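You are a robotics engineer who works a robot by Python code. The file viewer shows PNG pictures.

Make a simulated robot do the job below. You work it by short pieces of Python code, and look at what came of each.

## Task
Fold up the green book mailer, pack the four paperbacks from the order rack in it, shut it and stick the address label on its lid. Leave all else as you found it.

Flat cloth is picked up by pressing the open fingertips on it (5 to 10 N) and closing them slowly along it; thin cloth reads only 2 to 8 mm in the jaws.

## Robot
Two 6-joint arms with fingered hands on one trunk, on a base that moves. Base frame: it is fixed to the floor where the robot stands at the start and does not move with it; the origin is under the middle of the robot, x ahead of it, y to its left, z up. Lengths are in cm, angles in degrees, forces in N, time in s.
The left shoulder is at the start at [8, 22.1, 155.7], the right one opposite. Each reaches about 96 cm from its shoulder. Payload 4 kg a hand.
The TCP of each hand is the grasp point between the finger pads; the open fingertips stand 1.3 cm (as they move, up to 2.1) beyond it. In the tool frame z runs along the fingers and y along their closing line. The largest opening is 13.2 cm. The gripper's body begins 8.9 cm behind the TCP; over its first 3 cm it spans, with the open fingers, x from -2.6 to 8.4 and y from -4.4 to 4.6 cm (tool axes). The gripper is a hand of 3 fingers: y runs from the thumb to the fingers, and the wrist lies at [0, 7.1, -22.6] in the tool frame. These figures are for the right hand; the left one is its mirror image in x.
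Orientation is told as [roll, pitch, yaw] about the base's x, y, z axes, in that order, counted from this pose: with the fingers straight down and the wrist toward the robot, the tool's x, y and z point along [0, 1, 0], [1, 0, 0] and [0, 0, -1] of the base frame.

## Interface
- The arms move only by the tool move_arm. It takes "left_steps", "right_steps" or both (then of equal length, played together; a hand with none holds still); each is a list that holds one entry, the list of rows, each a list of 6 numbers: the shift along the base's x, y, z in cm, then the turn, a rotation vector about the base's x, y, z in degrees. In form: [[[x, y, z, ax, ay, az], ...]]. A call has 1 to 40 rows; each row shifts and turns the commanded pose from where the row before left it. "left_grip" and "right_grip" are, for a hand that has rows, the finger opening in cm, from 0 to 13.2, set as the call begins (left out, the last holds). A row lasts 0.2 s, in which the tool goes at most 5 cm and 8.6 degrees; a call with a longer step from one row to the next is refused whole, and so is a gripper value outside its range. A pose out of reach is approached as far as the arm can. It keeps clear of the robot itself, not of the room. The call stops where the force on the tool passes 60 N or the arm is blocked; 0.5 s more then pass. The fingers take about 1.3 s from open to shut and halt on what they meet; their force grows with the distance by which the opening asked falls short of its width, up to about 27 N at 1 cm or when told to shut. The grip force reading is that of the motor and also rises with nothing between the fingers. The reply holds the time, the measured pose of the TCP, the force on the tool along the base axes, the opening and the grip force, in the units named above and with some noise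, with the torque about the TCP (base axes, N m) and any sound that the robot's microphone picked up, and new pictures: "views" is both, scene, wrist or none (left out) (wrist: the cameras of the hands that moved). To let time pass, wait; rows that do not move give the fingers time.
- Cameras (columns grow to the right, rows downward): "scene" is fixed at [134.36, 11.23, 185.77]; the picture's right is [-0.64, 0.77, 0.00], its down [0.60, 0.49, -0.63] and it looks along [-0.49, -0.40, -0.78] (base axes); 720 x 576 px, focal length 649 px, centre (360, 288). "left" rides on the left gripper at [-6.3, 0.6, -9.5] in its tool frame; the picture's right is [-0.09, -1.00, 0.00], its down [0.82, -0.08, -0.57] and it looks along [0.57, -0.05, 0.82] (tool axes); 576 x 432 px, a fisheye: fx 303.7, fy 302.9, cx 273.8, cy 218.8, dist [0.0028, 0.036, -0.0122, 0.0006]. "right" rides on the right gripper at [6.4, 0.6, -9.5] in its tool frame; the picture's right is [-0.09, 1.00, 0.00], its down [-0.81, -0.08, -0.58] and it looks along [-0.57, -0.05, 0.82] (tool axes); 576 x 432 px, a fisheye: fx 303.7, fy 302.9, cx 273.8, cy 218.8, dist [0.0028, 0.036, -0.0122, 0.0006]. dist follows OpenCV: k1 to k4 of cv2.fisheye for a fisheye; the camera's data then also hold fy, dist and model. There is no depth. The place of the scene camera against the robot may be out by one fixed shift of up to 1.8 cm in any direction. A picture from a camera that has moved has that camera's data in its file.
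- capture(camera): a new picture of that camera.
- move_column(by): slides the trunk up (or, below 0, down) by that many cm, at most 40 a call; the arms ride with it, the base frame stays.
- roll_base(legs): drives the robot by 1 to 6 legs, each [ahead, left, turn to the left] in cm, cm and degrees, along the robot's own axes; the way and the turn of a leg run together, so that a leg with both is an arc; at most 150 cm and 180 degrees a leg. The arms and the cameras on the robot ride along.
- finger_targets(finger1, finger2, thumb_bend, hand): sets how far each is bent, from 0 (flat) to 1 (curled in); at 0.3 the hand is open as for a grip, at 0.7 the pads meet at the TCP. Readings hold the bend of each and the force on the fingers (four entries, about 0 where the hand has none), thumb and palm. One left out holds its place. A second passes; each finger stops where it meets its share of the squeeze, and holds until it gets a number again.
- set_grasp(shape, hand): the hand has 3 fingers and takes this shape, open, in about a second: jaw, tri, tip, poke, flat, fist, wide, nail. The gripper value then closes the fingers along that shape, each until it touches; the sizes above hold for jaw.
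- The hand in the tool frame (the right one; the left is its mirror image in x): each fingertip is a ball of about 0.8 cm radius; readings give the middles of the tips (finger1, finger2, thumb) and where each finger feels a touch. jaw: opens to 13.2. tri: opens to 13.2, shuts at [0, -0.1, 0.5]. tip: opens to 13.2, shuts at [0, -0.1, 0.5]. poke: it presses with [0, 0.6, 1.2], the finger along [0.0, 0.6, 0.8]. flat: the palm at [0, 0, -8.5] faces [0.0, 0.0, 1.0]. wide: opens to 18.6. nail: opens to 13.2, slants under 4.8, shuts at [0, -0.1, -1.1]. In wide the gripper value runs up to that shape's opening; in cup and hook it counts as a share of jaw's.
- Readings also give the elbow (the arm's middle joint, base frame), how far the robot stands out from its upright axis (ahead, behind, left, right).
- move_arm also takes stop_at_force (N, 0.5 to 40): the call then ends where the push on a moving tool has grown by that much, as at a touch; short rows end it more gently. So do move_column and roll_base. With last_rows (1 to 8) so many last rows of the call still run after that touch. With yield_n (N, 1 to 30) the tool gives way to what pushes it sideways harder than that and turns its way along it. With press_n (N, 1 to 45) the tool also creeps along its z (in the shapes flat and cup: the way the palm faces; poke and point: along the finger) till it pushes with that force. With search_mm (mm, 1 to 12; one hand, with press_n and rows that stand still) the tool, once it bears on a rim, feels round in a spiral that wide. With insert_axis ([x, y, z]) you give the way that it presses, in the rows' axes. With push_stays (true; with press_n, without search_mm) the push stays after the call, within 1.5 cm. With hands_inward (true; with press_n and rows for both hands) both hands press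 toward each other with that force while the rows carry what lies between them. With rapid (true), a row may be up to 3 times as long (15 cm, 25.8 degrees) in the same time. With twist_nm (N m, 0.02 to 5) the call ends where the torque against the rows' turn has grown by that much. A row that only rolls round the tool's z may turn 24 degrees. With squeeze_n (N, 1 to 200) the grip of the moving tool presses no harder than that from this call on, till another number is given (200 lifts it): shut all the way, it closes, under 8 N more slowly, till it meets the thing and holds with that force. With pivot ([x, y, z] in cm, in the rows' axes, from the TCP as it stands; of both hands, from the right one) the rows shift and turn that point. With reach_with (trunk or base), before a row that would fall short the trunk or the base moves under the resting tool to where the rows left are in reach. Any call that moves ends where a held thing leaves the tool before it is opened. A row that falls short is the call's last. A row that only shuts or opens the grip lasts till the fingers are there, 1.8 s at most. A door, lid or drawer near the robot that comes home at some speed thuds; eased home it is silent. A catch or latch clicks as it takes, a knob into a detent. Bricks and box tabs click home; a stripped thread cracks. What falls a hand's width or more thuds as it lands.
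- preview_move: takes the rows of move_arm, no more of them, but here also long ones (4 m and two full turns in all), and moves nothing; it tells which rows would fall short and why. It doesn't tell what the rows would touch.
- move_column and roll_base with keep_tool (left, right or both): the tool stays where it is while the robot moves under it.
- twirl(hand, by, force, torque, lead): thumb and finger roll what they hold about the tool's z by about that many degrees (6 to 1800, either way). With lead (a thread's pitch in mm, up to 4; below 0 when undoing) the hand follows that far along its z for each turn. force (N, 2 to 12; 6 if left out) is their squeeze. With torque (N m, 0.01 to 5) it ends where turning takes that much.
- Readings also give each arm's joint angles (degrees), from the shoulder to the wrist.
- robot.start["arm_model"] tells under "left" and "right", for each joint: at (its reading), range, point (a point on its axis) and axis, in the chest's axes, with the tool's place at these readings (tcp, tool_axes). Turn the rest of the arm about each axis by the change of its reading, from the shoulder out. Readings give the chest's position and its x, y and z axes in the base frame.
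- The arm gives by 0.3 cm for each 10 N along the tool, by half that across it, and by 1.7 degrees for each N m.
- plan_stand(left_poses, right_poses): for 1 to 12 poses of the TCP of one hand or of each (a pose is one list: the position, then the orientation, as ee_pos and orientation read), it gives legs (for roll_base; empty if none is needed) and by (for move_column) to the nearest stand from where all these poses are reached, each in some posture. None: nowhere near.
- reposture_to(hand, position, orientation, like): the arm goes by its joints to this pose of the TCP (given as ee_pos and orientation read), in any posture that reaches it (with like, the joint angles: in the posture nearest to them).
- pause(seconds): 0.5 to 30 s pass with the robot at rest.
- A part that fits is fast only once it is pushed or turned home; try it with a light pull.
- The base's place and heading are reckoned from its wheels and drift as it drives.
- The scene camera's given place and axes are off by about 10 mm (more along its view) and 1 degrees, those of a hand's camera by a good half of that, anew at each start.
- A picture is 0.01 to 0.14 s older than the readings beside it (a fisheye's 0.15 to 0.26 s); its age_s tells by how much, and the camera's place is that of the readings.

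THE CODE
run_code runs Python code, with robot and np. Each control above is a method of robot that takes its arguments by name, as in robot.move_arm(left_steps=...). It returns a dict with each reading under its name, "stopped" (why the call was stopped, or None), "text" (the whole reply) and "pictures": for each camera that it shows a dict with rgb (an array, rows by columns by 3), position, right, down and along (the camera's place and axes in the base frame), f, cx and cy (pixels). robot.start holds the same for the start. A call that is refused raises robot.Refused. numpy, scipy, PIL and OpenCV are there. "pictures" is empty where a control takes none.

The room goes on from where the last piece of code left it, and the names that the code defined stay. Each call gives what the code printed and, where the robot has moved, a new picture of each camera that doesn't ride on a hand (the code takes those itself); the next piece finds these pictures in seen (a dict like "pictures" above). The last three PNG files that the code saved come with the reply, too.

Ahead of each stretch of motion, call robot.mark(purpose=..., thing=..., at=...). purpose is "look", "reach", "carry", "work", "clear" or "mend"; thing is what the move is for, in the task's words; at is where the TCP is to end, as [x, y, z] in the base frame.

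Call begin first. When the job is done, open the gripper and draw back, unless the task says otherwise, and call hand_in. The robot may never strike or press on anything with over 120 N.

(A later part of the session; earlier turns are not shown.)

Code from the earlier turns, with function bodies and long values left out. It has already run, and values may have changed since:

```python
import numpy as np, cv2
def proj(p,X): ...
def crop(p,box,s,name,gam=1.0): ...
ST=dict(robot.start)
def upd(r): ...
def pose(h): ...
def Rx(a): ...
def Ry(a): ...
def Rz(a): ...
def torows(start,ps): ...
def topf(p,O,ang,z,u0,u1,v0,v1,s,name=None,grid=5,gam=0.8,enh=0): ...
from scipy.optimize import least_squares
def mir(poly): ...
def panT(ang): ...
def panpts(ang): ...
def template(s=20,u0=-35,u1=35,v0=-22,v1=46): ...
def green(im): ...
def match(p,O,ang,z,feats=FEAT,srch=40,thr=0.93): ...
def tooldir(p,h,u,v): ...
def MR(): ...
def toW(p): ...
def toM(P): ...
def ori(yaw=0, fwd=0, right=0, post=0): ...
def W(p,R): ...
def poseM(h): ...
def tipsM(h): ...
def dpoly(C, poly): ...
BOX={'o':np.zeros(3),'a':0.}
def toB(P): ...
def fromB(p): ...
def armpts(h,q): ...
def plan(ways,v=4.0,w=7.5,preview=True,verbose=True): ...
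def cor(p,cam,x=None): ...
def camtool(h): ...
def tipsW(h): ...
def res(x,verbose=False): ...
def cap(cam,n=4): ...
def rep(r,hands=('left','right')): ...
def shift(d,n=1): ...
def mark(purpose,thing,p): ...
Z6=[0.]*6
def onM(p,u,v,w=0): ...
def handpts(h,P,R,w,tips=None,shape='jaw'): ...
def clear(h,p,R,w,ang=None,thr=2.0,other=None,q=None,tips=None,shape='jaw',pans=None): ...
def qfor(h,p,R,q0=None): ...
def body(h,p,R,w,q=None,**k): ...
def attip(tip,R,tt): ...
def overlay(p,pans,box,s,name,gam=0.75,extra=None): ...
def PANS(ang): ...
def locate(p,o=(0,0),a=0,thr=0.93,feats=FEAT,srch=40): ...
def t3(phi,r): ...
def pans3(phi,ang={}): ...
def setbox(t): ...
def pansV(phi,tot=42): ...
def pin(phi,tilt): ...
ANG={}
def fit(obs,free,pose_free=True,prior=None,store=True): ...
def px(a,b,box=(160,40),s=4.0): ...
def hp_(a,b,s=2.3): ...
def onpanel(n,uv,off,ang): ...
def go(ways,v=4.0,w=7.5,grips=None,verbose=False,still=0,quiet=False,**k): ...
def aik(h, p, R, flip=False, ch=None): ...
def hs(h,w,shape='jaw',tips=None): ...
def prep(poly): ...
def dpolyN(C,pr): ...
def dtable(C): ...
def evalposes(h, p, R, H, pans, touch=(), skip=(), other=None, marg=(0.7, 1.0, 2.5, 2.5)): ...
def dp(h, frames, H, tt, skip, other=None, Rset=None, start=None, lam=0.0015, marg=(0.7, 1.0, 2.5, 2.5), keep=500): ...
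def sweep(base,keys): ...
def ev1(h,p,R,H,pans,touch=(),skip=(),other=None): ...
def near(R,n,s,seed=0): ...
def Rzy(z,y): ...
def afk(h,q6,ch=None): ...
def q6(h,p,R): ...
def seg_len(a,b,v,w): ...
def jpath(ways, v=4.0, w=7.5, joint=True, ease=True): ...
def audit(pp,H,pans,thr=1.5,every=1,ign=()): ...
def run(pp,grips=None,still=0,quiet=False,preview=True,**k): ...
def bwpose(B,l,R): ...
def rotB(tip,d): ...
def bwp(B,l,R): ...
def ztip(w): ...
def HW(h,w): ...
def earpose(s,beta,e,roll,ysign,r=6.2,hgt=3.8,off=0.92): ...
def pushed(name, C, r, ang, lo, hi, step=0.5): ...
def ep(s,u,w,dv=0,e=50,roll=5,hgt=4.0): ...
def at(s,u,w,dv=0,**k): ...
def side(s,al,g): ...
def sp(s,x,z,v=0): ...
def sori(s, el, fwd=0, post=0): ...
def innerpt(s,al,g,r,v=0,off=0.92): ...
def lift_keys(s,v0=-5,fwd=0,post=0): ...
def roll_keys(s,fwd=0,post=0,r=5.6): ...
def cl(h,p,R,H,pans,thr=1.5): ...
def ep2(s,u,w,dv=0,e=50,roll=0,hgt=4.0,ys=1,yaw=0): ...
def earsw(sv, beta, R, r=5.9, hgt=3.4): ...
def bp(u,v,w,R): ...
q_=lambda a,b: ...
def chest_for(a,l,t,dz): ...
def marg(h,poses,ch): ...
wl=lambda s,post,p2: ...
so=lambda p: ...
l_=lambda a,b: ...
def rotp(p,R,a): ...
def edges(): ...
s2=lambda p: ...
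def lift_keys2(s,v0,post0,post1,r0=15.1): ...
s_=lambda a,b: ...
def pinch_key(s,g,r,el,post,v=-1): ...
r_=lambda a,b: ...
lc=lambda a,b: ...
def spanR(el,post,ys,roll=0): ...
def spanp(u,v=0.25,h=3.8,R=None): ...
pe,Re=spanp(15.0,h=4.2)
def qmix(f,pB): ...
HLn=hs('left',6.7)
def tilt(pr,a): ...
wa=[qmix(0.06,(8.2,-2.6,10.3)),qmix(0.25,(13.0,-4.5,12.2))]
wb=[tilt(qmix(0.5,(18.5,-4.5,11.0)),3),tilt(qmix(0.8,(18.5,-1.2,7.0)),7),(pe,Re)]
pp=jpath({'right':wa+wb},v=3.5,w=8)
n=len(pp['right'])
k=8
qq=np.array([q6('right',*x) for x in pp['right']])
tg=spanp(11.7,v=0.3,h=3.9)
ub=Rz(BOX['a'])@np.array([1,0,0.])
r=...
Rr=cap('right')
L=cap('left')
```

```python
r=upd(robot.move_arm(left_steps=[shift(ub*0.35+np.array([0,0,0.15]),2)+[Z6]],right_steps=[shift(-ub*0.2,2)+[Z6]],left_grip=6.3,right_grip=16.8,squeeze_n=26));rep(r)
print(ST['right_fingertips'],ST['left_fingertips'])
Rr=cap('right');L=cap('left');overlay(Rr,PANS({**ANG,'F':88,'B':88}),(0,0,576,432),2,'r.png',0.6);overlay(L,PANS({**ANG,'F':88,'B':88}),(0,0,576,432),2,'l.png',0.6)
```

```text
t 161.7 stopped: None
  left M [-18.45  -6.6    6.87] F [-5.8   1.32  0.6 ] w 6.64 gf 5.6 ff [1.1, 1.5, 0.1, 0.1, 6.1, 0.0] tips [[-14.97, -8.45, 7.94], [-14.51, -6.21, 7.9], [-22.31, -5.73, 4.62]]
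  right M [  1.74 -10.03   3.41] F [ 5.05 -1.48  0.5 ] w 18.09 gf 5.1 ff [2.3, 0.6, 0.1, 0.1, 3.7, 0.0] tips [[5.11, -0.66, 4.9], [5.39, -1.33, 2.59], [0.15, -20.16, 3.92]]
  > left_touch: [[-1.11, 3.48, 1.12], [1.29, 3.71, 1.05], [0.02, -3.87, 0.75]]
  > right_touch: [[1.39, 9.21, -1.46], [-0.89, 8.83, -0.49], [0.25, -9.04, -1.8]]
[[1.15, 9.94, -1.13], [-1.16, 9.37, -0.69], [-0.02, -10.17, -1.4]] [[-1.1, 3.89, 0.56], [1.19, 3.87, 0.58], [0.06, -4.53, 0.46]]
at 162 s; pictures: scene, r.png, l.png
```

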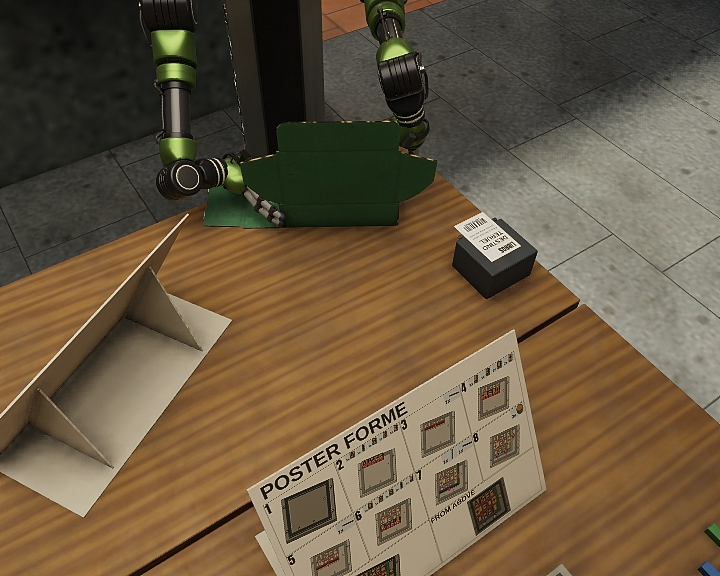

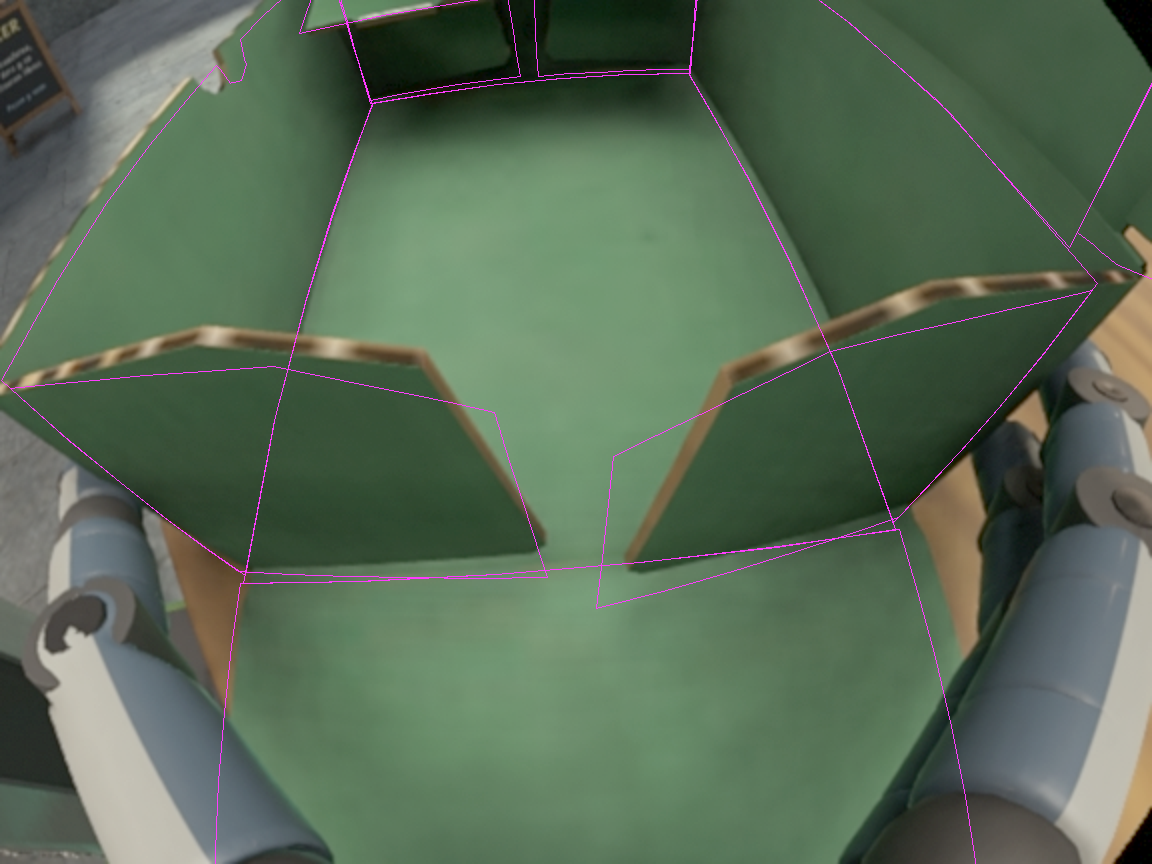

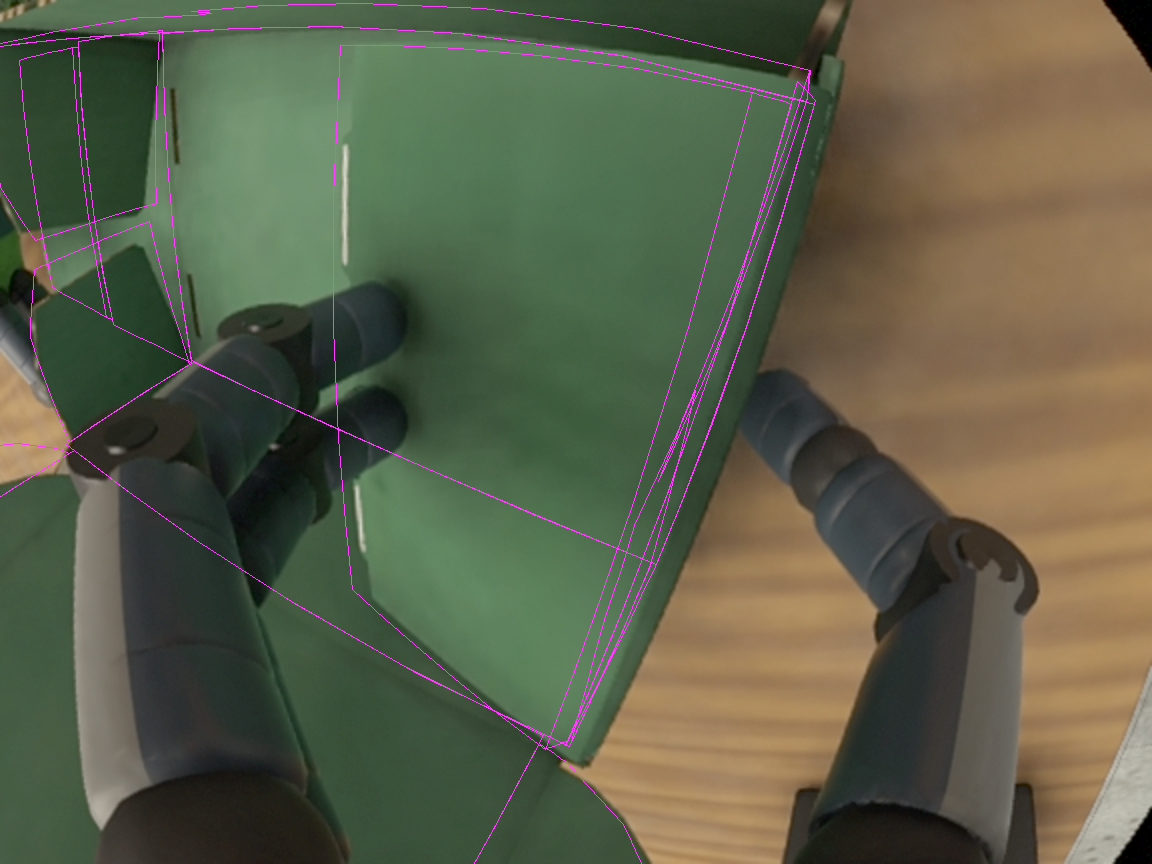

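```python
fit([(Rr,'base',(12.2,-8.1),l_(246,568)),(Rr,'base',(12.2,8.1),l_(912,510)),(Rr,'base',(-12.1,-8),l_(375,100)),(Rr,'base',(-12.1,8),l_(695,73)),(Rr,'B',(12.1,16),l_(1146,270)),
 (Rr,'eFR',(19.7,-8.3),l_(546,548)),(Rr,'eFR',(19.7,-14.4),l_(422,354)),(Rr,'eBR',(19.7,8.3),l_(627,568)),(Rr,'eBR',(19.7,14.4),l_(725,374)),(Rr,'F',(-1,-16.05),l_(222,45)),(Rr,'F',(1,-16.05),l_(190,78)),
 (L,'IL',(-28.8,-7.55),l_(356,46)),(L,'IL',(-28.8,7.55),l_(372,597)),(L,'IL',(-21.1,-7.8),l_(795,80)),(L,'SL',(-20.4,-8.1),l_(835,58)),(L,'SL',(-20.4,8.1),l_(585,767)),(L,'base',(12.1,8),l_(195,362))],['F','B','eFR','eBR','SL','PL','IL'])
print([toB(t).round(1) for t in tipsM('left')])
f=toB(innerpt(-1,90,152,5.7,-1));xf=12.3+f[0];sep=8.1;el=90-np.degrees(np.arctan2(np.sqrt(sep**2-(xf+0.85)**2),xf+0.85));print(f,el)
k=attip(fromB(f),sori(-1,el,0,3),(0,3.9,0.55))
mark('mend','green book mailer, left roll-over',k[0])
r=run(jpath({'left':[k]},v=1.3,w=5),still=1)
print(ST['right_fingertips'],[toB(t).round(1) for t in tipsM('left')])
Rr=cap('right');L=cap('left');A4={**ANG,'F':88,'B':88,**side(-1,90,152)};overlay(Rr,PANS(A4),(0,0,576,432),2,'r.png',0.6);overlay(L,PANS(A4),(0,0,576,432),2,'l.png',0.6)
```

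```text
box [ -9.01  -7.44 -14.54] {'F': (80.7, 0.8), 'B': (79.3, 0.9), 'eFR': (85.8, 1.0), 'eBR': (80.3, 1.1), 'SL': (90.5, 0.9), 'PL': (39.9, 13.8), 'IL': (63.2, 13.8)} res [0.8 2.4 1.3 2.9 2.2 0.1 0.2 2.1 0.6 1.4 0.9 0.7 0.7 2.1 3.5 3.1 1.9]
[array([-5.5, -2.5,  7.9]), array([-5.6, -0.2,  7.9]), array([-13.3,  -1.7,   4.6])]
[-7.34 -1.   12.19] 45.84504864680905
t 163.3 stopped: stopped in row 6 (left hand): the held thing left the tool; the commanded pose is now the measured one
  left M [-19.14  -6.41   8.46] F [-5.55  0.27  0.3 ] w 6.49 gf 0.0 ff [0.0, 0.0, 0.0, 0.0, 4.5, 0.1] tips [[-16.01, -8.15, 10.42], [-15.55, -5.91, 10.35], [-22.27, -5.81, 5.56]]
  right M [ 1.81 -9.93  3.29] F [ 4.26 -0.69  0.  ] w 17.79 gf 5.4 ff [0.8, 1.7, 0.0, 0.0, 2.6, 0.1] tips [[5.02, -0.57, 4.74], [5.32, -1.43, 2.41], [0.1, -20.0, 3.86]]
  > left_touch: [-, -, [0.03, -3.79, 0.98]]
  > right_touch: [[1.4, 8.85, -1.54], [-0.96, 8.61, -0.45], [0.32, -8.96, -1.66]]
  > stopped in row 6 (left hand): the held thing left the tool; the commanded pose is now the measured one
[[1.17, 9.88, -0.97], [-1.19, 9.14, -0.59], [0.09, -10.15, -1.29]] [array([-6.6, -2.4, 10.4]), array([-6.7, -0.2, 10.3]), array([-13.2,  -1.7,   5.5])]
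at 163 s; pictures: scene, r.png, l.png
```

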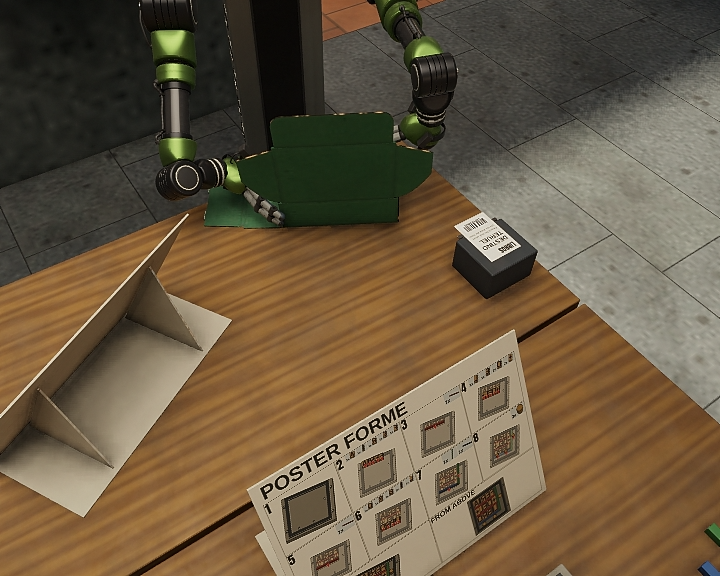

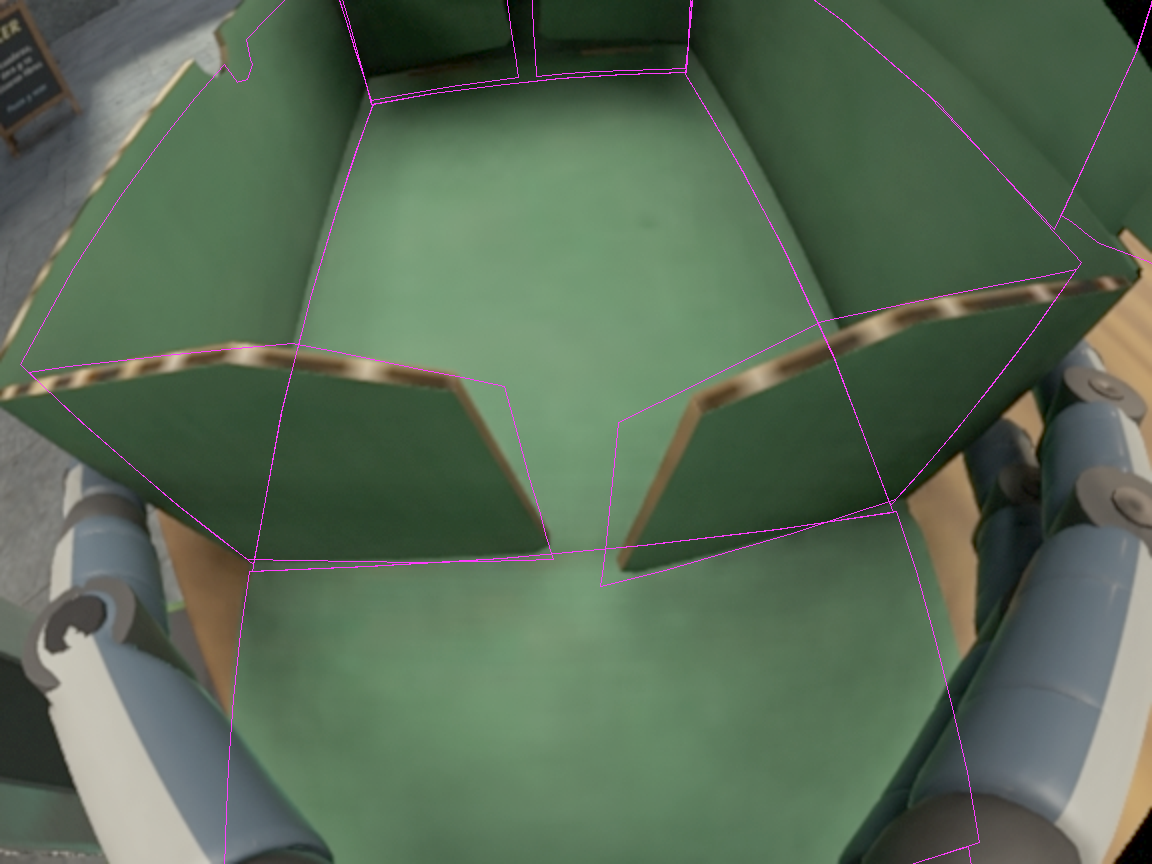

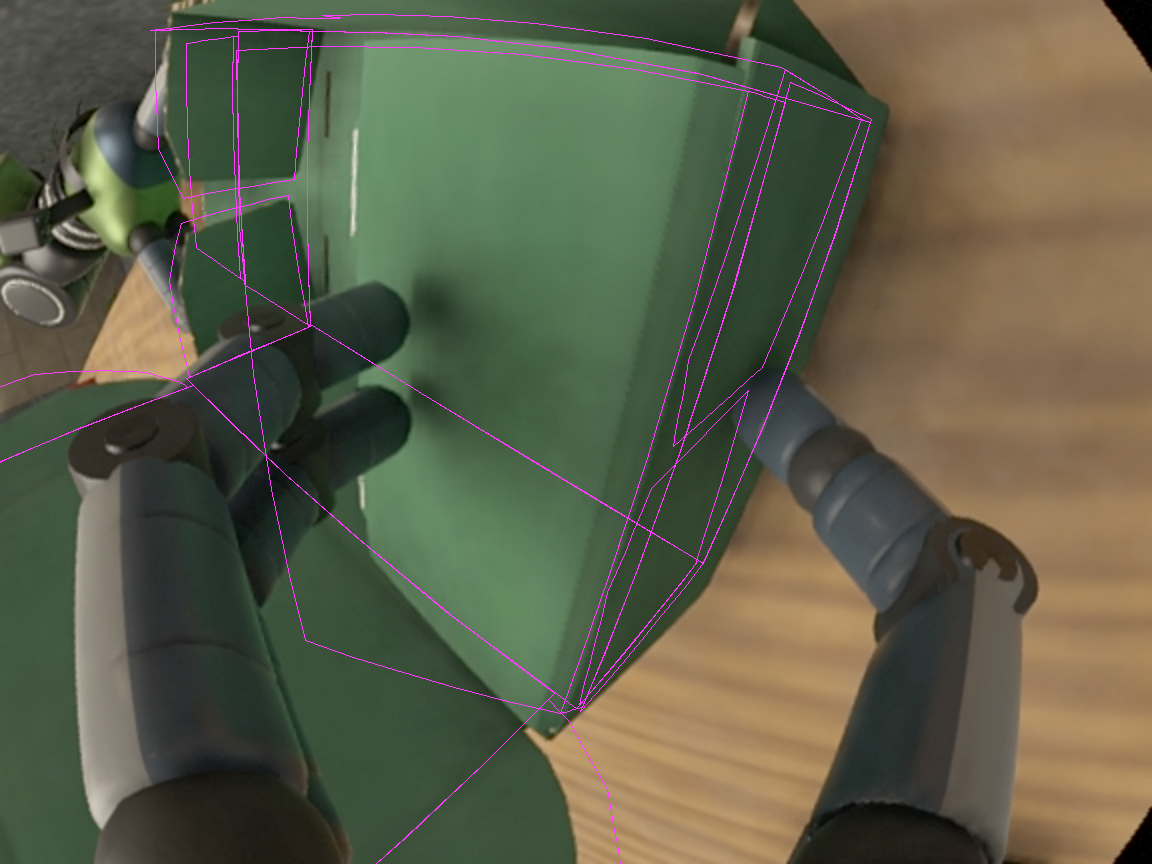

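```python
def fit6(obs,free,store=True):
    x0=np.r_[BOX['o'][0],BOX['o'][1],BOX['a'],0,0,0,[ANG.get(k,0.) for k in free]]
    def f(x):
        ang=dict(ANG);ang.update(zip(free,x[6:]));T=panT(ang);o=[]
        for p,n,uv,px_ in obs:
            X=np.array([x[0],x[1],BOX['o'][2]+x[3]])+Rz(x[2])@Ry(x[4])@Rx(x[5])@(T[n][0]@np.array([uv[0],uv[1],0])+T[n][1])
            XW=toW(X);d=np.linalg.norm(XW-p['position']);o+=list((proj(p,XW)-np.array(px_))/(0.5+0.1*p['f']/d))
        return np.array(o+list((x[:6]-x0[:6])*0.1)+list((x[6:]-x0[6:])*0.01))
    s=least_squares(f,x0,loss='soft_l1');sd=np.sqrt(np.diag(np.linalg.inv(s.jac.T@s.jac)))
    print('box',s.x[:3],'dz,ry,rx',s.x[3:6],{k:(round(float(v),1),round(float(e),1)) for k,v,e in zip(free,s.x[6:],sd[6:])},'res',np.abs(s.fun[:2*len(obs)]).reshape(-1,2).max(1).round(1))
    if store: BOX['o'][:2]=s.x[:2];BOX['a']=float(s.x[2]);ANG.update(zip(free,map(float,s.x[6:])))
    return s.x
fit6([(Rr,'base',(12.2,-8.1),l_(246,565)),(Rr,'base',(12.2,8.1),l_(908,502)),(Rr,'base',(-12.1,-8),l_(368,80)),(Rr,'base',(-12.1,8),l_(692,48)),(Rr,'B',(12.1,16),l_(1140,272)),
 (Rr,'eFR',(19.7,-8.3),l_(551,549)),(Rr,'eFR',(19.7,-14.4),l_(455,380)),(Rr,'eBR',(19.7,8.3),l_(620,568)),(Rr,'eBR',(19.7,14.4),l_(697,402)),(Rr,'F',(-1,-16.05),l_(220,32)),(Rr,'F',(1,-16.05),l_(190,62)),
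 (L,'IL',(-28.8,-7.55),l_(367,41)),(L,'IL',(-28.8,7.55),l_(370,552)),(L,'IL',(-21.1,-7.8),l_(698,58)),(L,'SL',(-20.4,-8.1),l_(750,38)),(L,'SL',(-20.4,8.1),l_(555,738)),(L,'base',(-12.4,-8.1),l_(888,107)),(L,'base',(-12.4,8.1),l_(700,598)),(L,'base',(12.1,-8),l_(322,30))],['F','B','eFR','eBR','SL','PL','IL'])
print(ST['right_bend'],ST['left_bend'])
```

```text
box [ -9.24  -7.44 -14.03] dz,ry,rx [0.67 3.18 0.55] {'F': (83.7, 0.8), 'B': (80.9, 1.1), 'eFR': (85.1, 1.1), 'eBR': (79.3, 1.0), 'SL': (89.4, 0.9), 'PL': (89.1, 24.0), 'IL': (4.3, 26.1)} res [1.7 2.8 1.4 3.3 3.  0.4 0.4 1.5 0.7 1.1 0.6 0.7 0.5 0.3 1.3 1.1 2.6 2.5 1.3]
[0.05, 0.13, 0.23] [0.51, 0.51, 0.49]
at 163 s; pictures: none, as the robot has not moved
```

```python
mark('work','green book mailer, front and back walls',poseM('right')[0])
r=upd(robot.finger_targets(finger1=0.15,finger2=0.21,hand='right'));rep(r)
print(ST['right_bend'],ST['right_fingertips'],ST['left_fingertips'])
Rr=cap('right');L=cap('left');A4={**ANG,'F':88,'B':88};overlay(Rr,PANS(A4),(0,0,576,432),2,'r.png',0.6);overlay(L,PANS(A4),(0,0,576,432),2,'l.png',0.6)
```

```text
t 164.3 stopped: None
  left M [-19.24  -6.41   8.52] F [-8.45  0.57 -0.7 ] w 6.37 gf 0.0 ff [0.1, 0.0, 0.1, 0.0, 7.5, 0.0] tips [[-16.1, -8.14, 10.47], [-15.65, -5.9, 10.41], [-22.22, -5.91, 5.69]]
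  right M [  1.98 -10.03   3.53] F [ 7.36 -0.6   1.9 ] w 18.1 gf 4.6 ff [2.8, 2.1, 0.0, 0.0, 3.3, 0.0] tips [[4.87, -0.92, 4.9], [5.25, -1.64, 2.64], [0.26, -19.83, 4.03]]
  > left_touch: [-, -, [0.01, -3.53, 0.95]]
  > right_touch: [[1.29, 8.66, -1.22], [-1.0, 8.39, -0.26], [0.17, -8.73, -1.72]]
[0.08, 0.15, 0.28] [[1.17, 9.56, -0.66], [-1.14, 8.97, -0.35], [0.07, -9.89, -1.25]] [[-1.1, 3.89, 0.56], [1.19, 3.87, 0.58], [-0.07, -4.12, 0.41]]
at 164 s; pictures: scene, r.png, l.png
```

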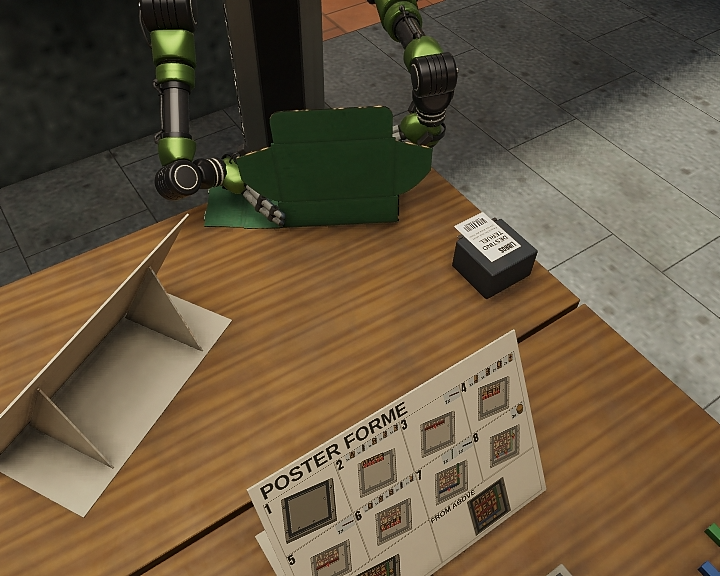

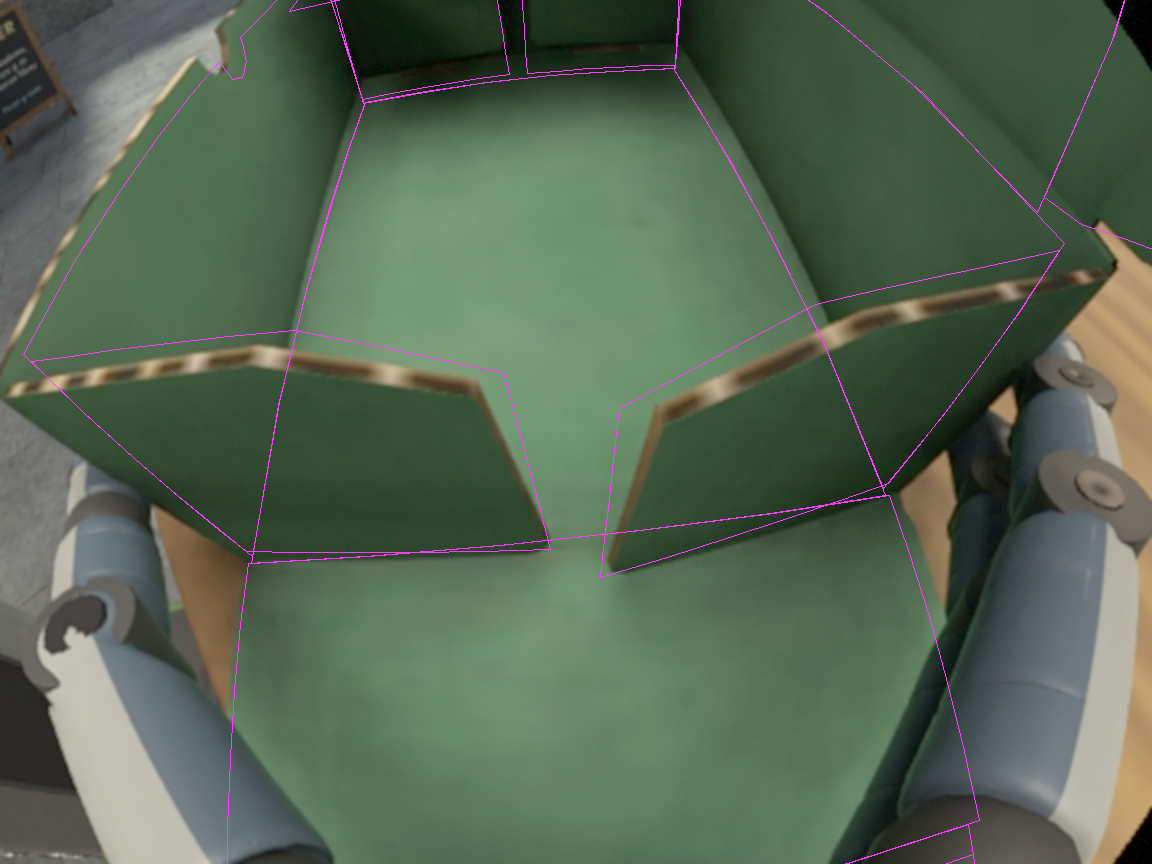

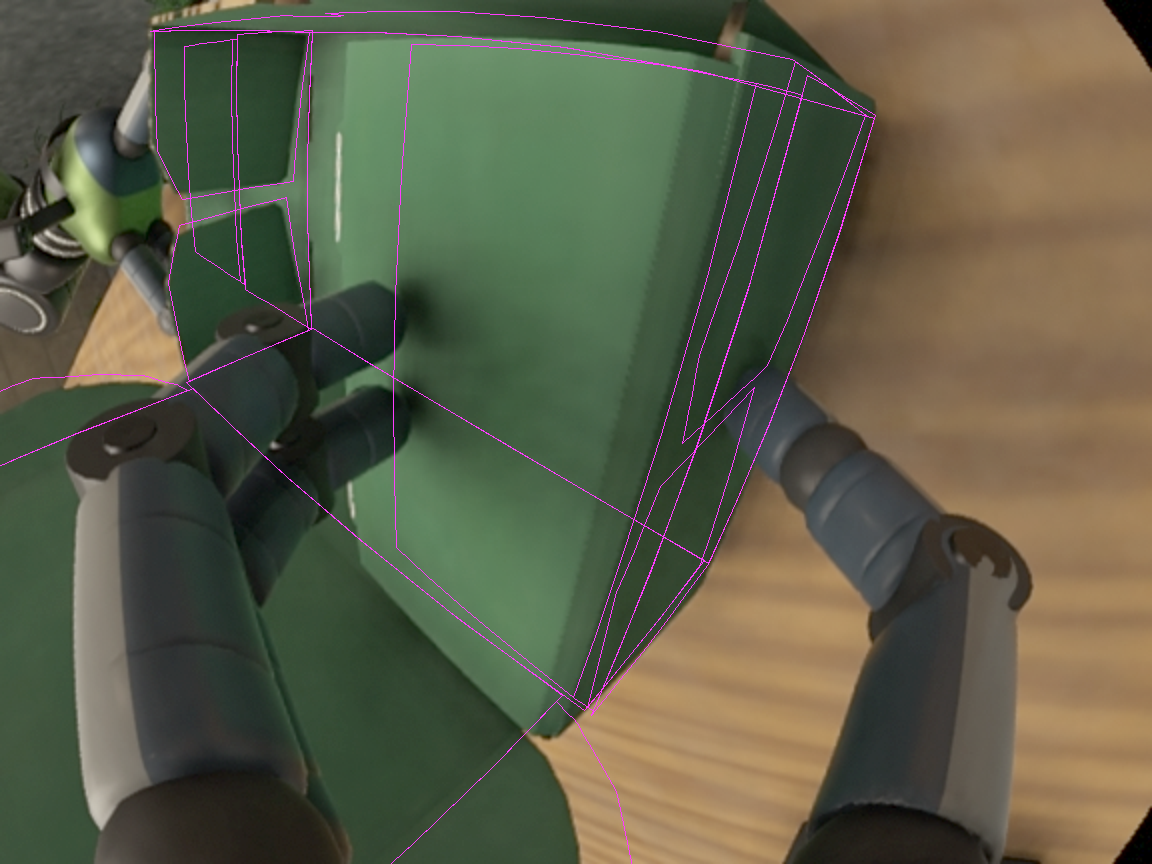

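```python
ANG.update(F=86,B=84.5)
k0,w0=pinch_key(-1,193,5.4,58,3);k1,w1_=pinch_key(-1,214,5.6,66,3)
k0=attip(innerpt(-1,90,190,5.4,-1),sori(-1,60,0,3),(0,3.8,0.55))
mark('work','green book mailer, left roll-over',k1[0])
r=run(jpath({'left':[k0,k1]},v=1.0,w=5),{'left':5.9},stop_at_force=14)
print(ST['left_fingertips'],[toB(t).round(1) for t in tipsM('left')])
Rr=cap('right');L=cap('left');A4={**ANG,**side(-1,90,214)};overlay(Rr,PANS(A4),(0,0,576,432),2,'r.png',0.6);overlay(L,PANS(A4),(0,0,576,432),2,'l.png',0.6)
```

```text
t 166.4 stopped: None
  left M [-19.05  -6.09   5.2 ] F [-1.34  0.17  1.6 ] w 6.02 gf 2.2 ff [0.2, 0.7, 0.0, 0.1, 1.8, 0.0] tips [[-15.71, -7.97, 6.21], [-15.29, -5.63, 6.28], [-22.45, -5.4, 3.21]]
  right M [  1.92 -10.01   3.5 ] F [ 3.15 -0.85  2.4 ] w 17.88 gf 1.9 ff [1.3, 1.3, 0.0, 0.0, 1.3, 0.0] tips [[4.72, -0.98, 4.89], [5.2, -1.63, 2.59], [0.18, -19.81, 4.02]]
  > left_touch: [-, [1.09, 3.11, 0.91], [-0.04, -3.33, 0.74]]
  > right_touch: [[1.3, 8.42, -1.24], [-1.06, 8.3, -0.2], [0.16, -8.76, -1.63]]
[[-1.19, 3.73, 0.58], [1.18, 3.72, 0.5], [0.02, -3.98, 0.39]] [array([-6.2, -2.1,  6.2]), array([-6.3,  0.3,  6.2]), array([-13.3,  -1.2,   3.2])]
at 167 s; pictures: scene, r.png, l.png
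```

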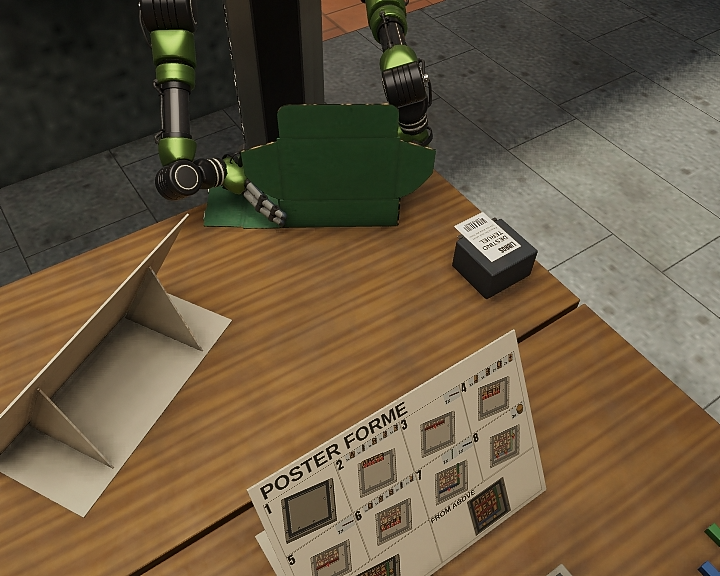

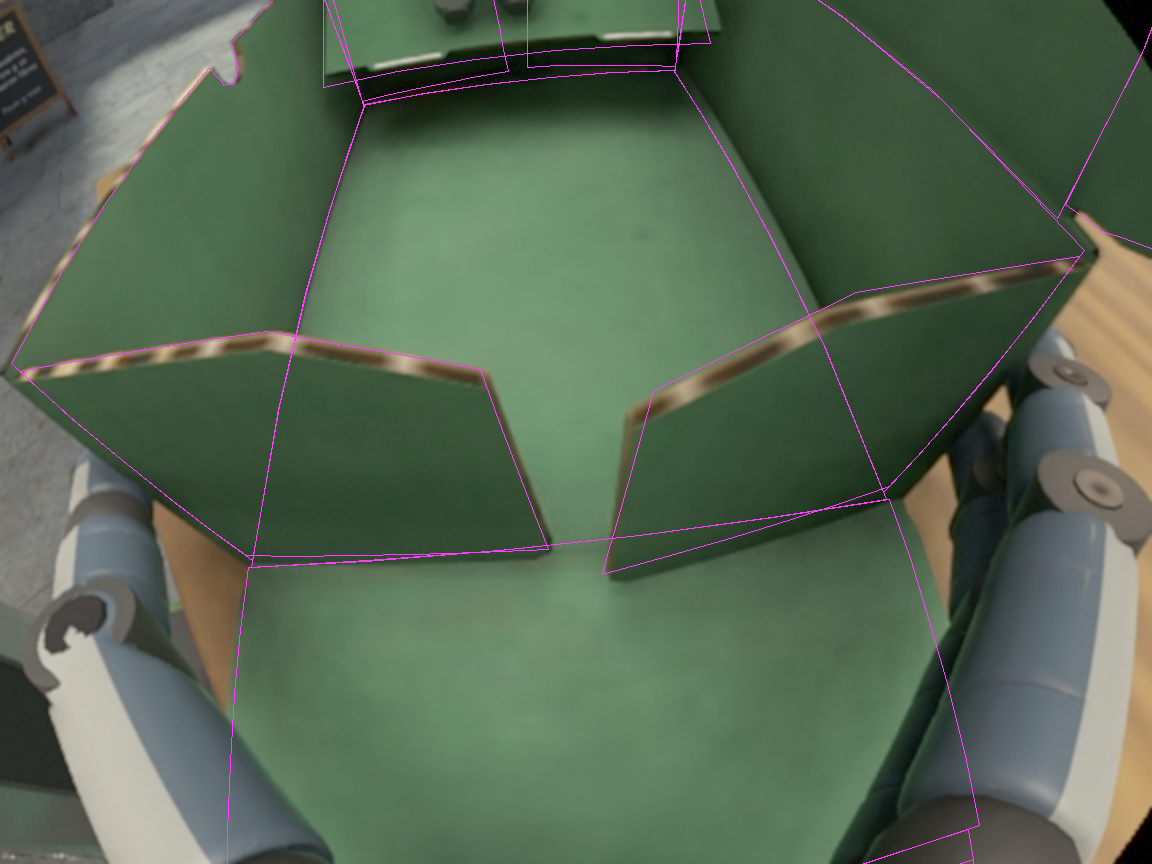

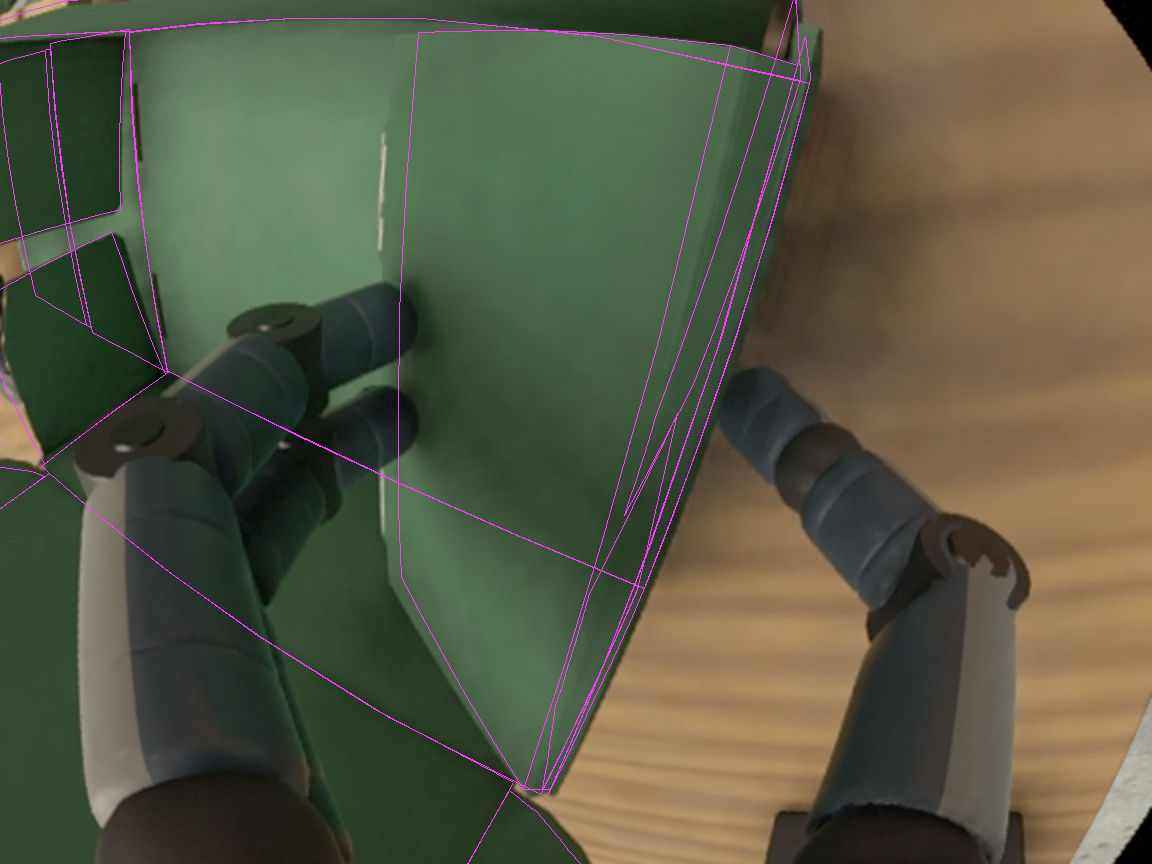

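```python
k2,w2_=pinch_key(-1,232,5.4,75,2);k3,w3_=pinch_key(-1,247,5.2,82,1)
r=run(jpath({'left':[k2,k3]},v=1.2,w=6),{'left':3.0},squeeze_n=9,stop_at_force=20)
print(ST['left_fingertips'],[toB(t).round(1) for t in tipsM('left')])
Rr=cap('right');L=cap('left');A4={**ANG,**side(-1,90,247)};overlay(Rr,PANS(A4),(100,0,450,200),3,'r.png',0.6);overlay(L,PANS(A4),(0,0,576,432),2,'l.png',0.6)
```

```text
t 167.9 stopped: None
  left M [-20.09  -5.79   4.03] F [-0.58 -0.04  1.  ] w 4.1 gf 7.7 ff [0.3, 1.2, 0.0, 0.0, 2.7, 0.0] tips [[-17.63, -7.53, 3.94], [-17.2, -5.23, 4.02], [-22.84, -5.12, 3.3]]
  right M [  1.97 -10.06   3.48] F [ 1.64 -0.08  1.4 ] w 17.31 gf 1.7 ff [1.2, 1.1, 0.0, 0.0, 0.6, 0.1] tips [[4.22, -1.48, 4.77], [4.69, -1.96, 2.35], [0.21, -19.77, 3.84]]
  > left_touch: [[-1.1, 2.07, 0.87], [1.18, 2.08, 0.72], [-0.04, -2.02, 0.54]]
  > right_touch: [[1.34, 7.74, -0.82], [-1.01, 7.75, 0.1], [0.13, -9.0, -0.9]]
[[-1.14, 2.75, 0.47], [1.2, 2.66, 0.38], [0.03, -2.91, 0.34]] [array([-8.1, -2.1,  3.9]), array([-8.3,  0.2,  4. ]), array([-13.8,  -1. ,   3.3])]
at 169 s; pictures: scene, r.png, l.png
```

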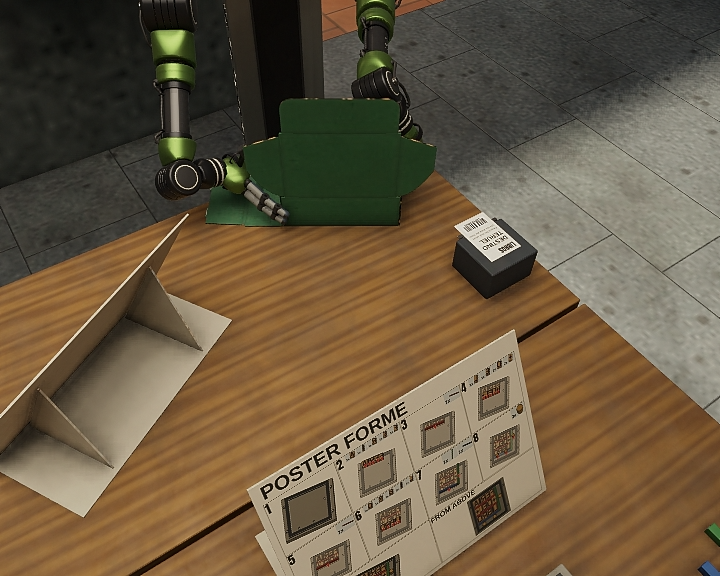

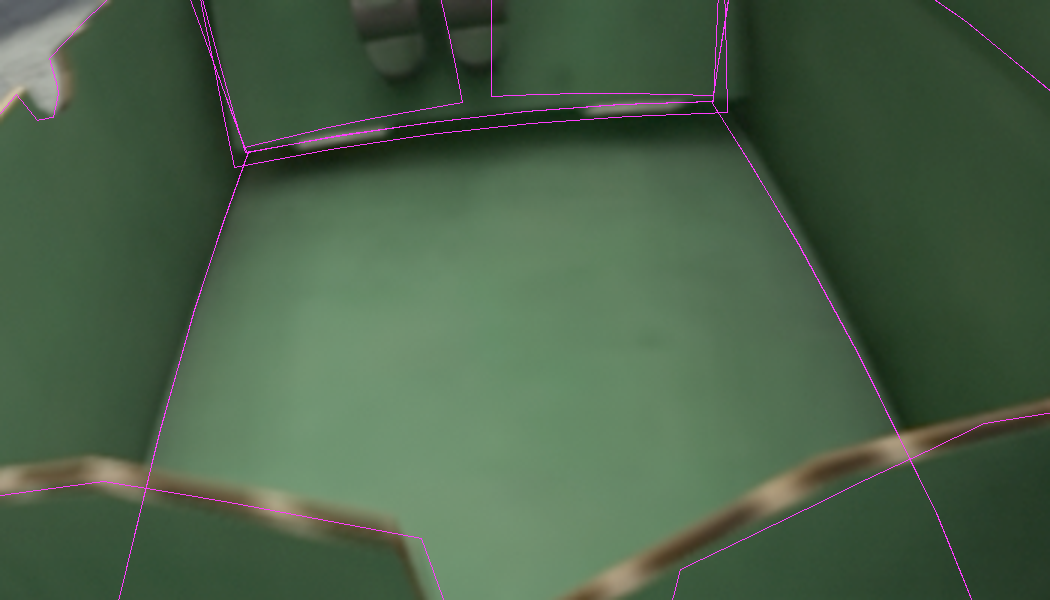

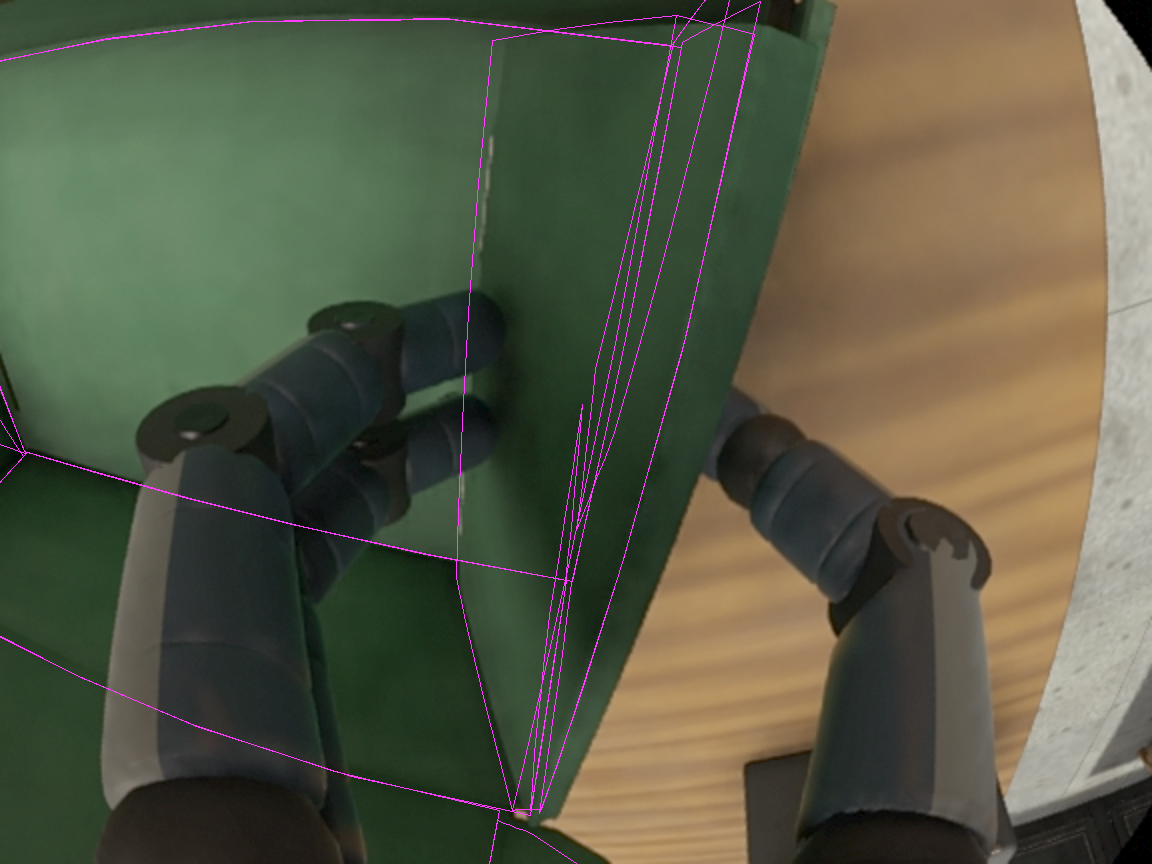

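```python
k=(fromB((-12.2,-1,3.0)),sori(-1,87,0,0))
r=run(jpath({'left':[k]},v=0.6,w=3),{'left':0.4},squeeze_n=16,still=2)
print(ST['left_fingertips'],[toB(t).round(1) for t in tipsM('left')])
Rr=cap('right');L=cap('left');A4={**ANG,**side(-1,90,270)};crop(Rr,(100,0,450,200),3,'r.png',0.55);overlay(L,PANS(A4),(0,0,576,432),2,'l.png',0.6)
```

```text
t 170.5 stopped: None
  left M [-21.57  -5.64   3.35] F [-4.58 -2.7   7.8 ] w 1.42 gf 16.1 ff [4.1, 4.8, 0.0, 0.0, 12.4, 0.0] tips [[-20.98, -7.02, 3.07], [-20.26, -4.76, 3.13], [-22.7, -5.42, 3.07]]
  right M [ 2.03 -9.87  3.52] F [ 4.3   1.17 -0.6 ] w 17.03 gf 3.2 ff [2.2, 2.6, 0.0, 0.1, 1.9, 0.0] tips [[4.2, -1.35, 4.67], [4.78, -1.9, 2.41], [0.23, -19.45, 3.95]]
  > left_touch: [[-1.14, 0.29, 0.32], [1.19, 0.4, 0.3], [0.05, -0.54, 0.18]]
  > right_touch: [[1.35, 7.56, -0.79], [-1.1, 7.73, 0.16], [0.17, -8.92, -0.91]]
[[-1.2, 0.89, 0.32], [1.17, 1.04, 0.28], [-0.06, -1.16, 0.23]] [array([-11.5,  -2.4,   3. ]), array([-11.3,  -0.1,   3.1]), array([-13.5,  -1.3,   3. ])]
at 170 s; pictures: scene, r.png, l.png
```

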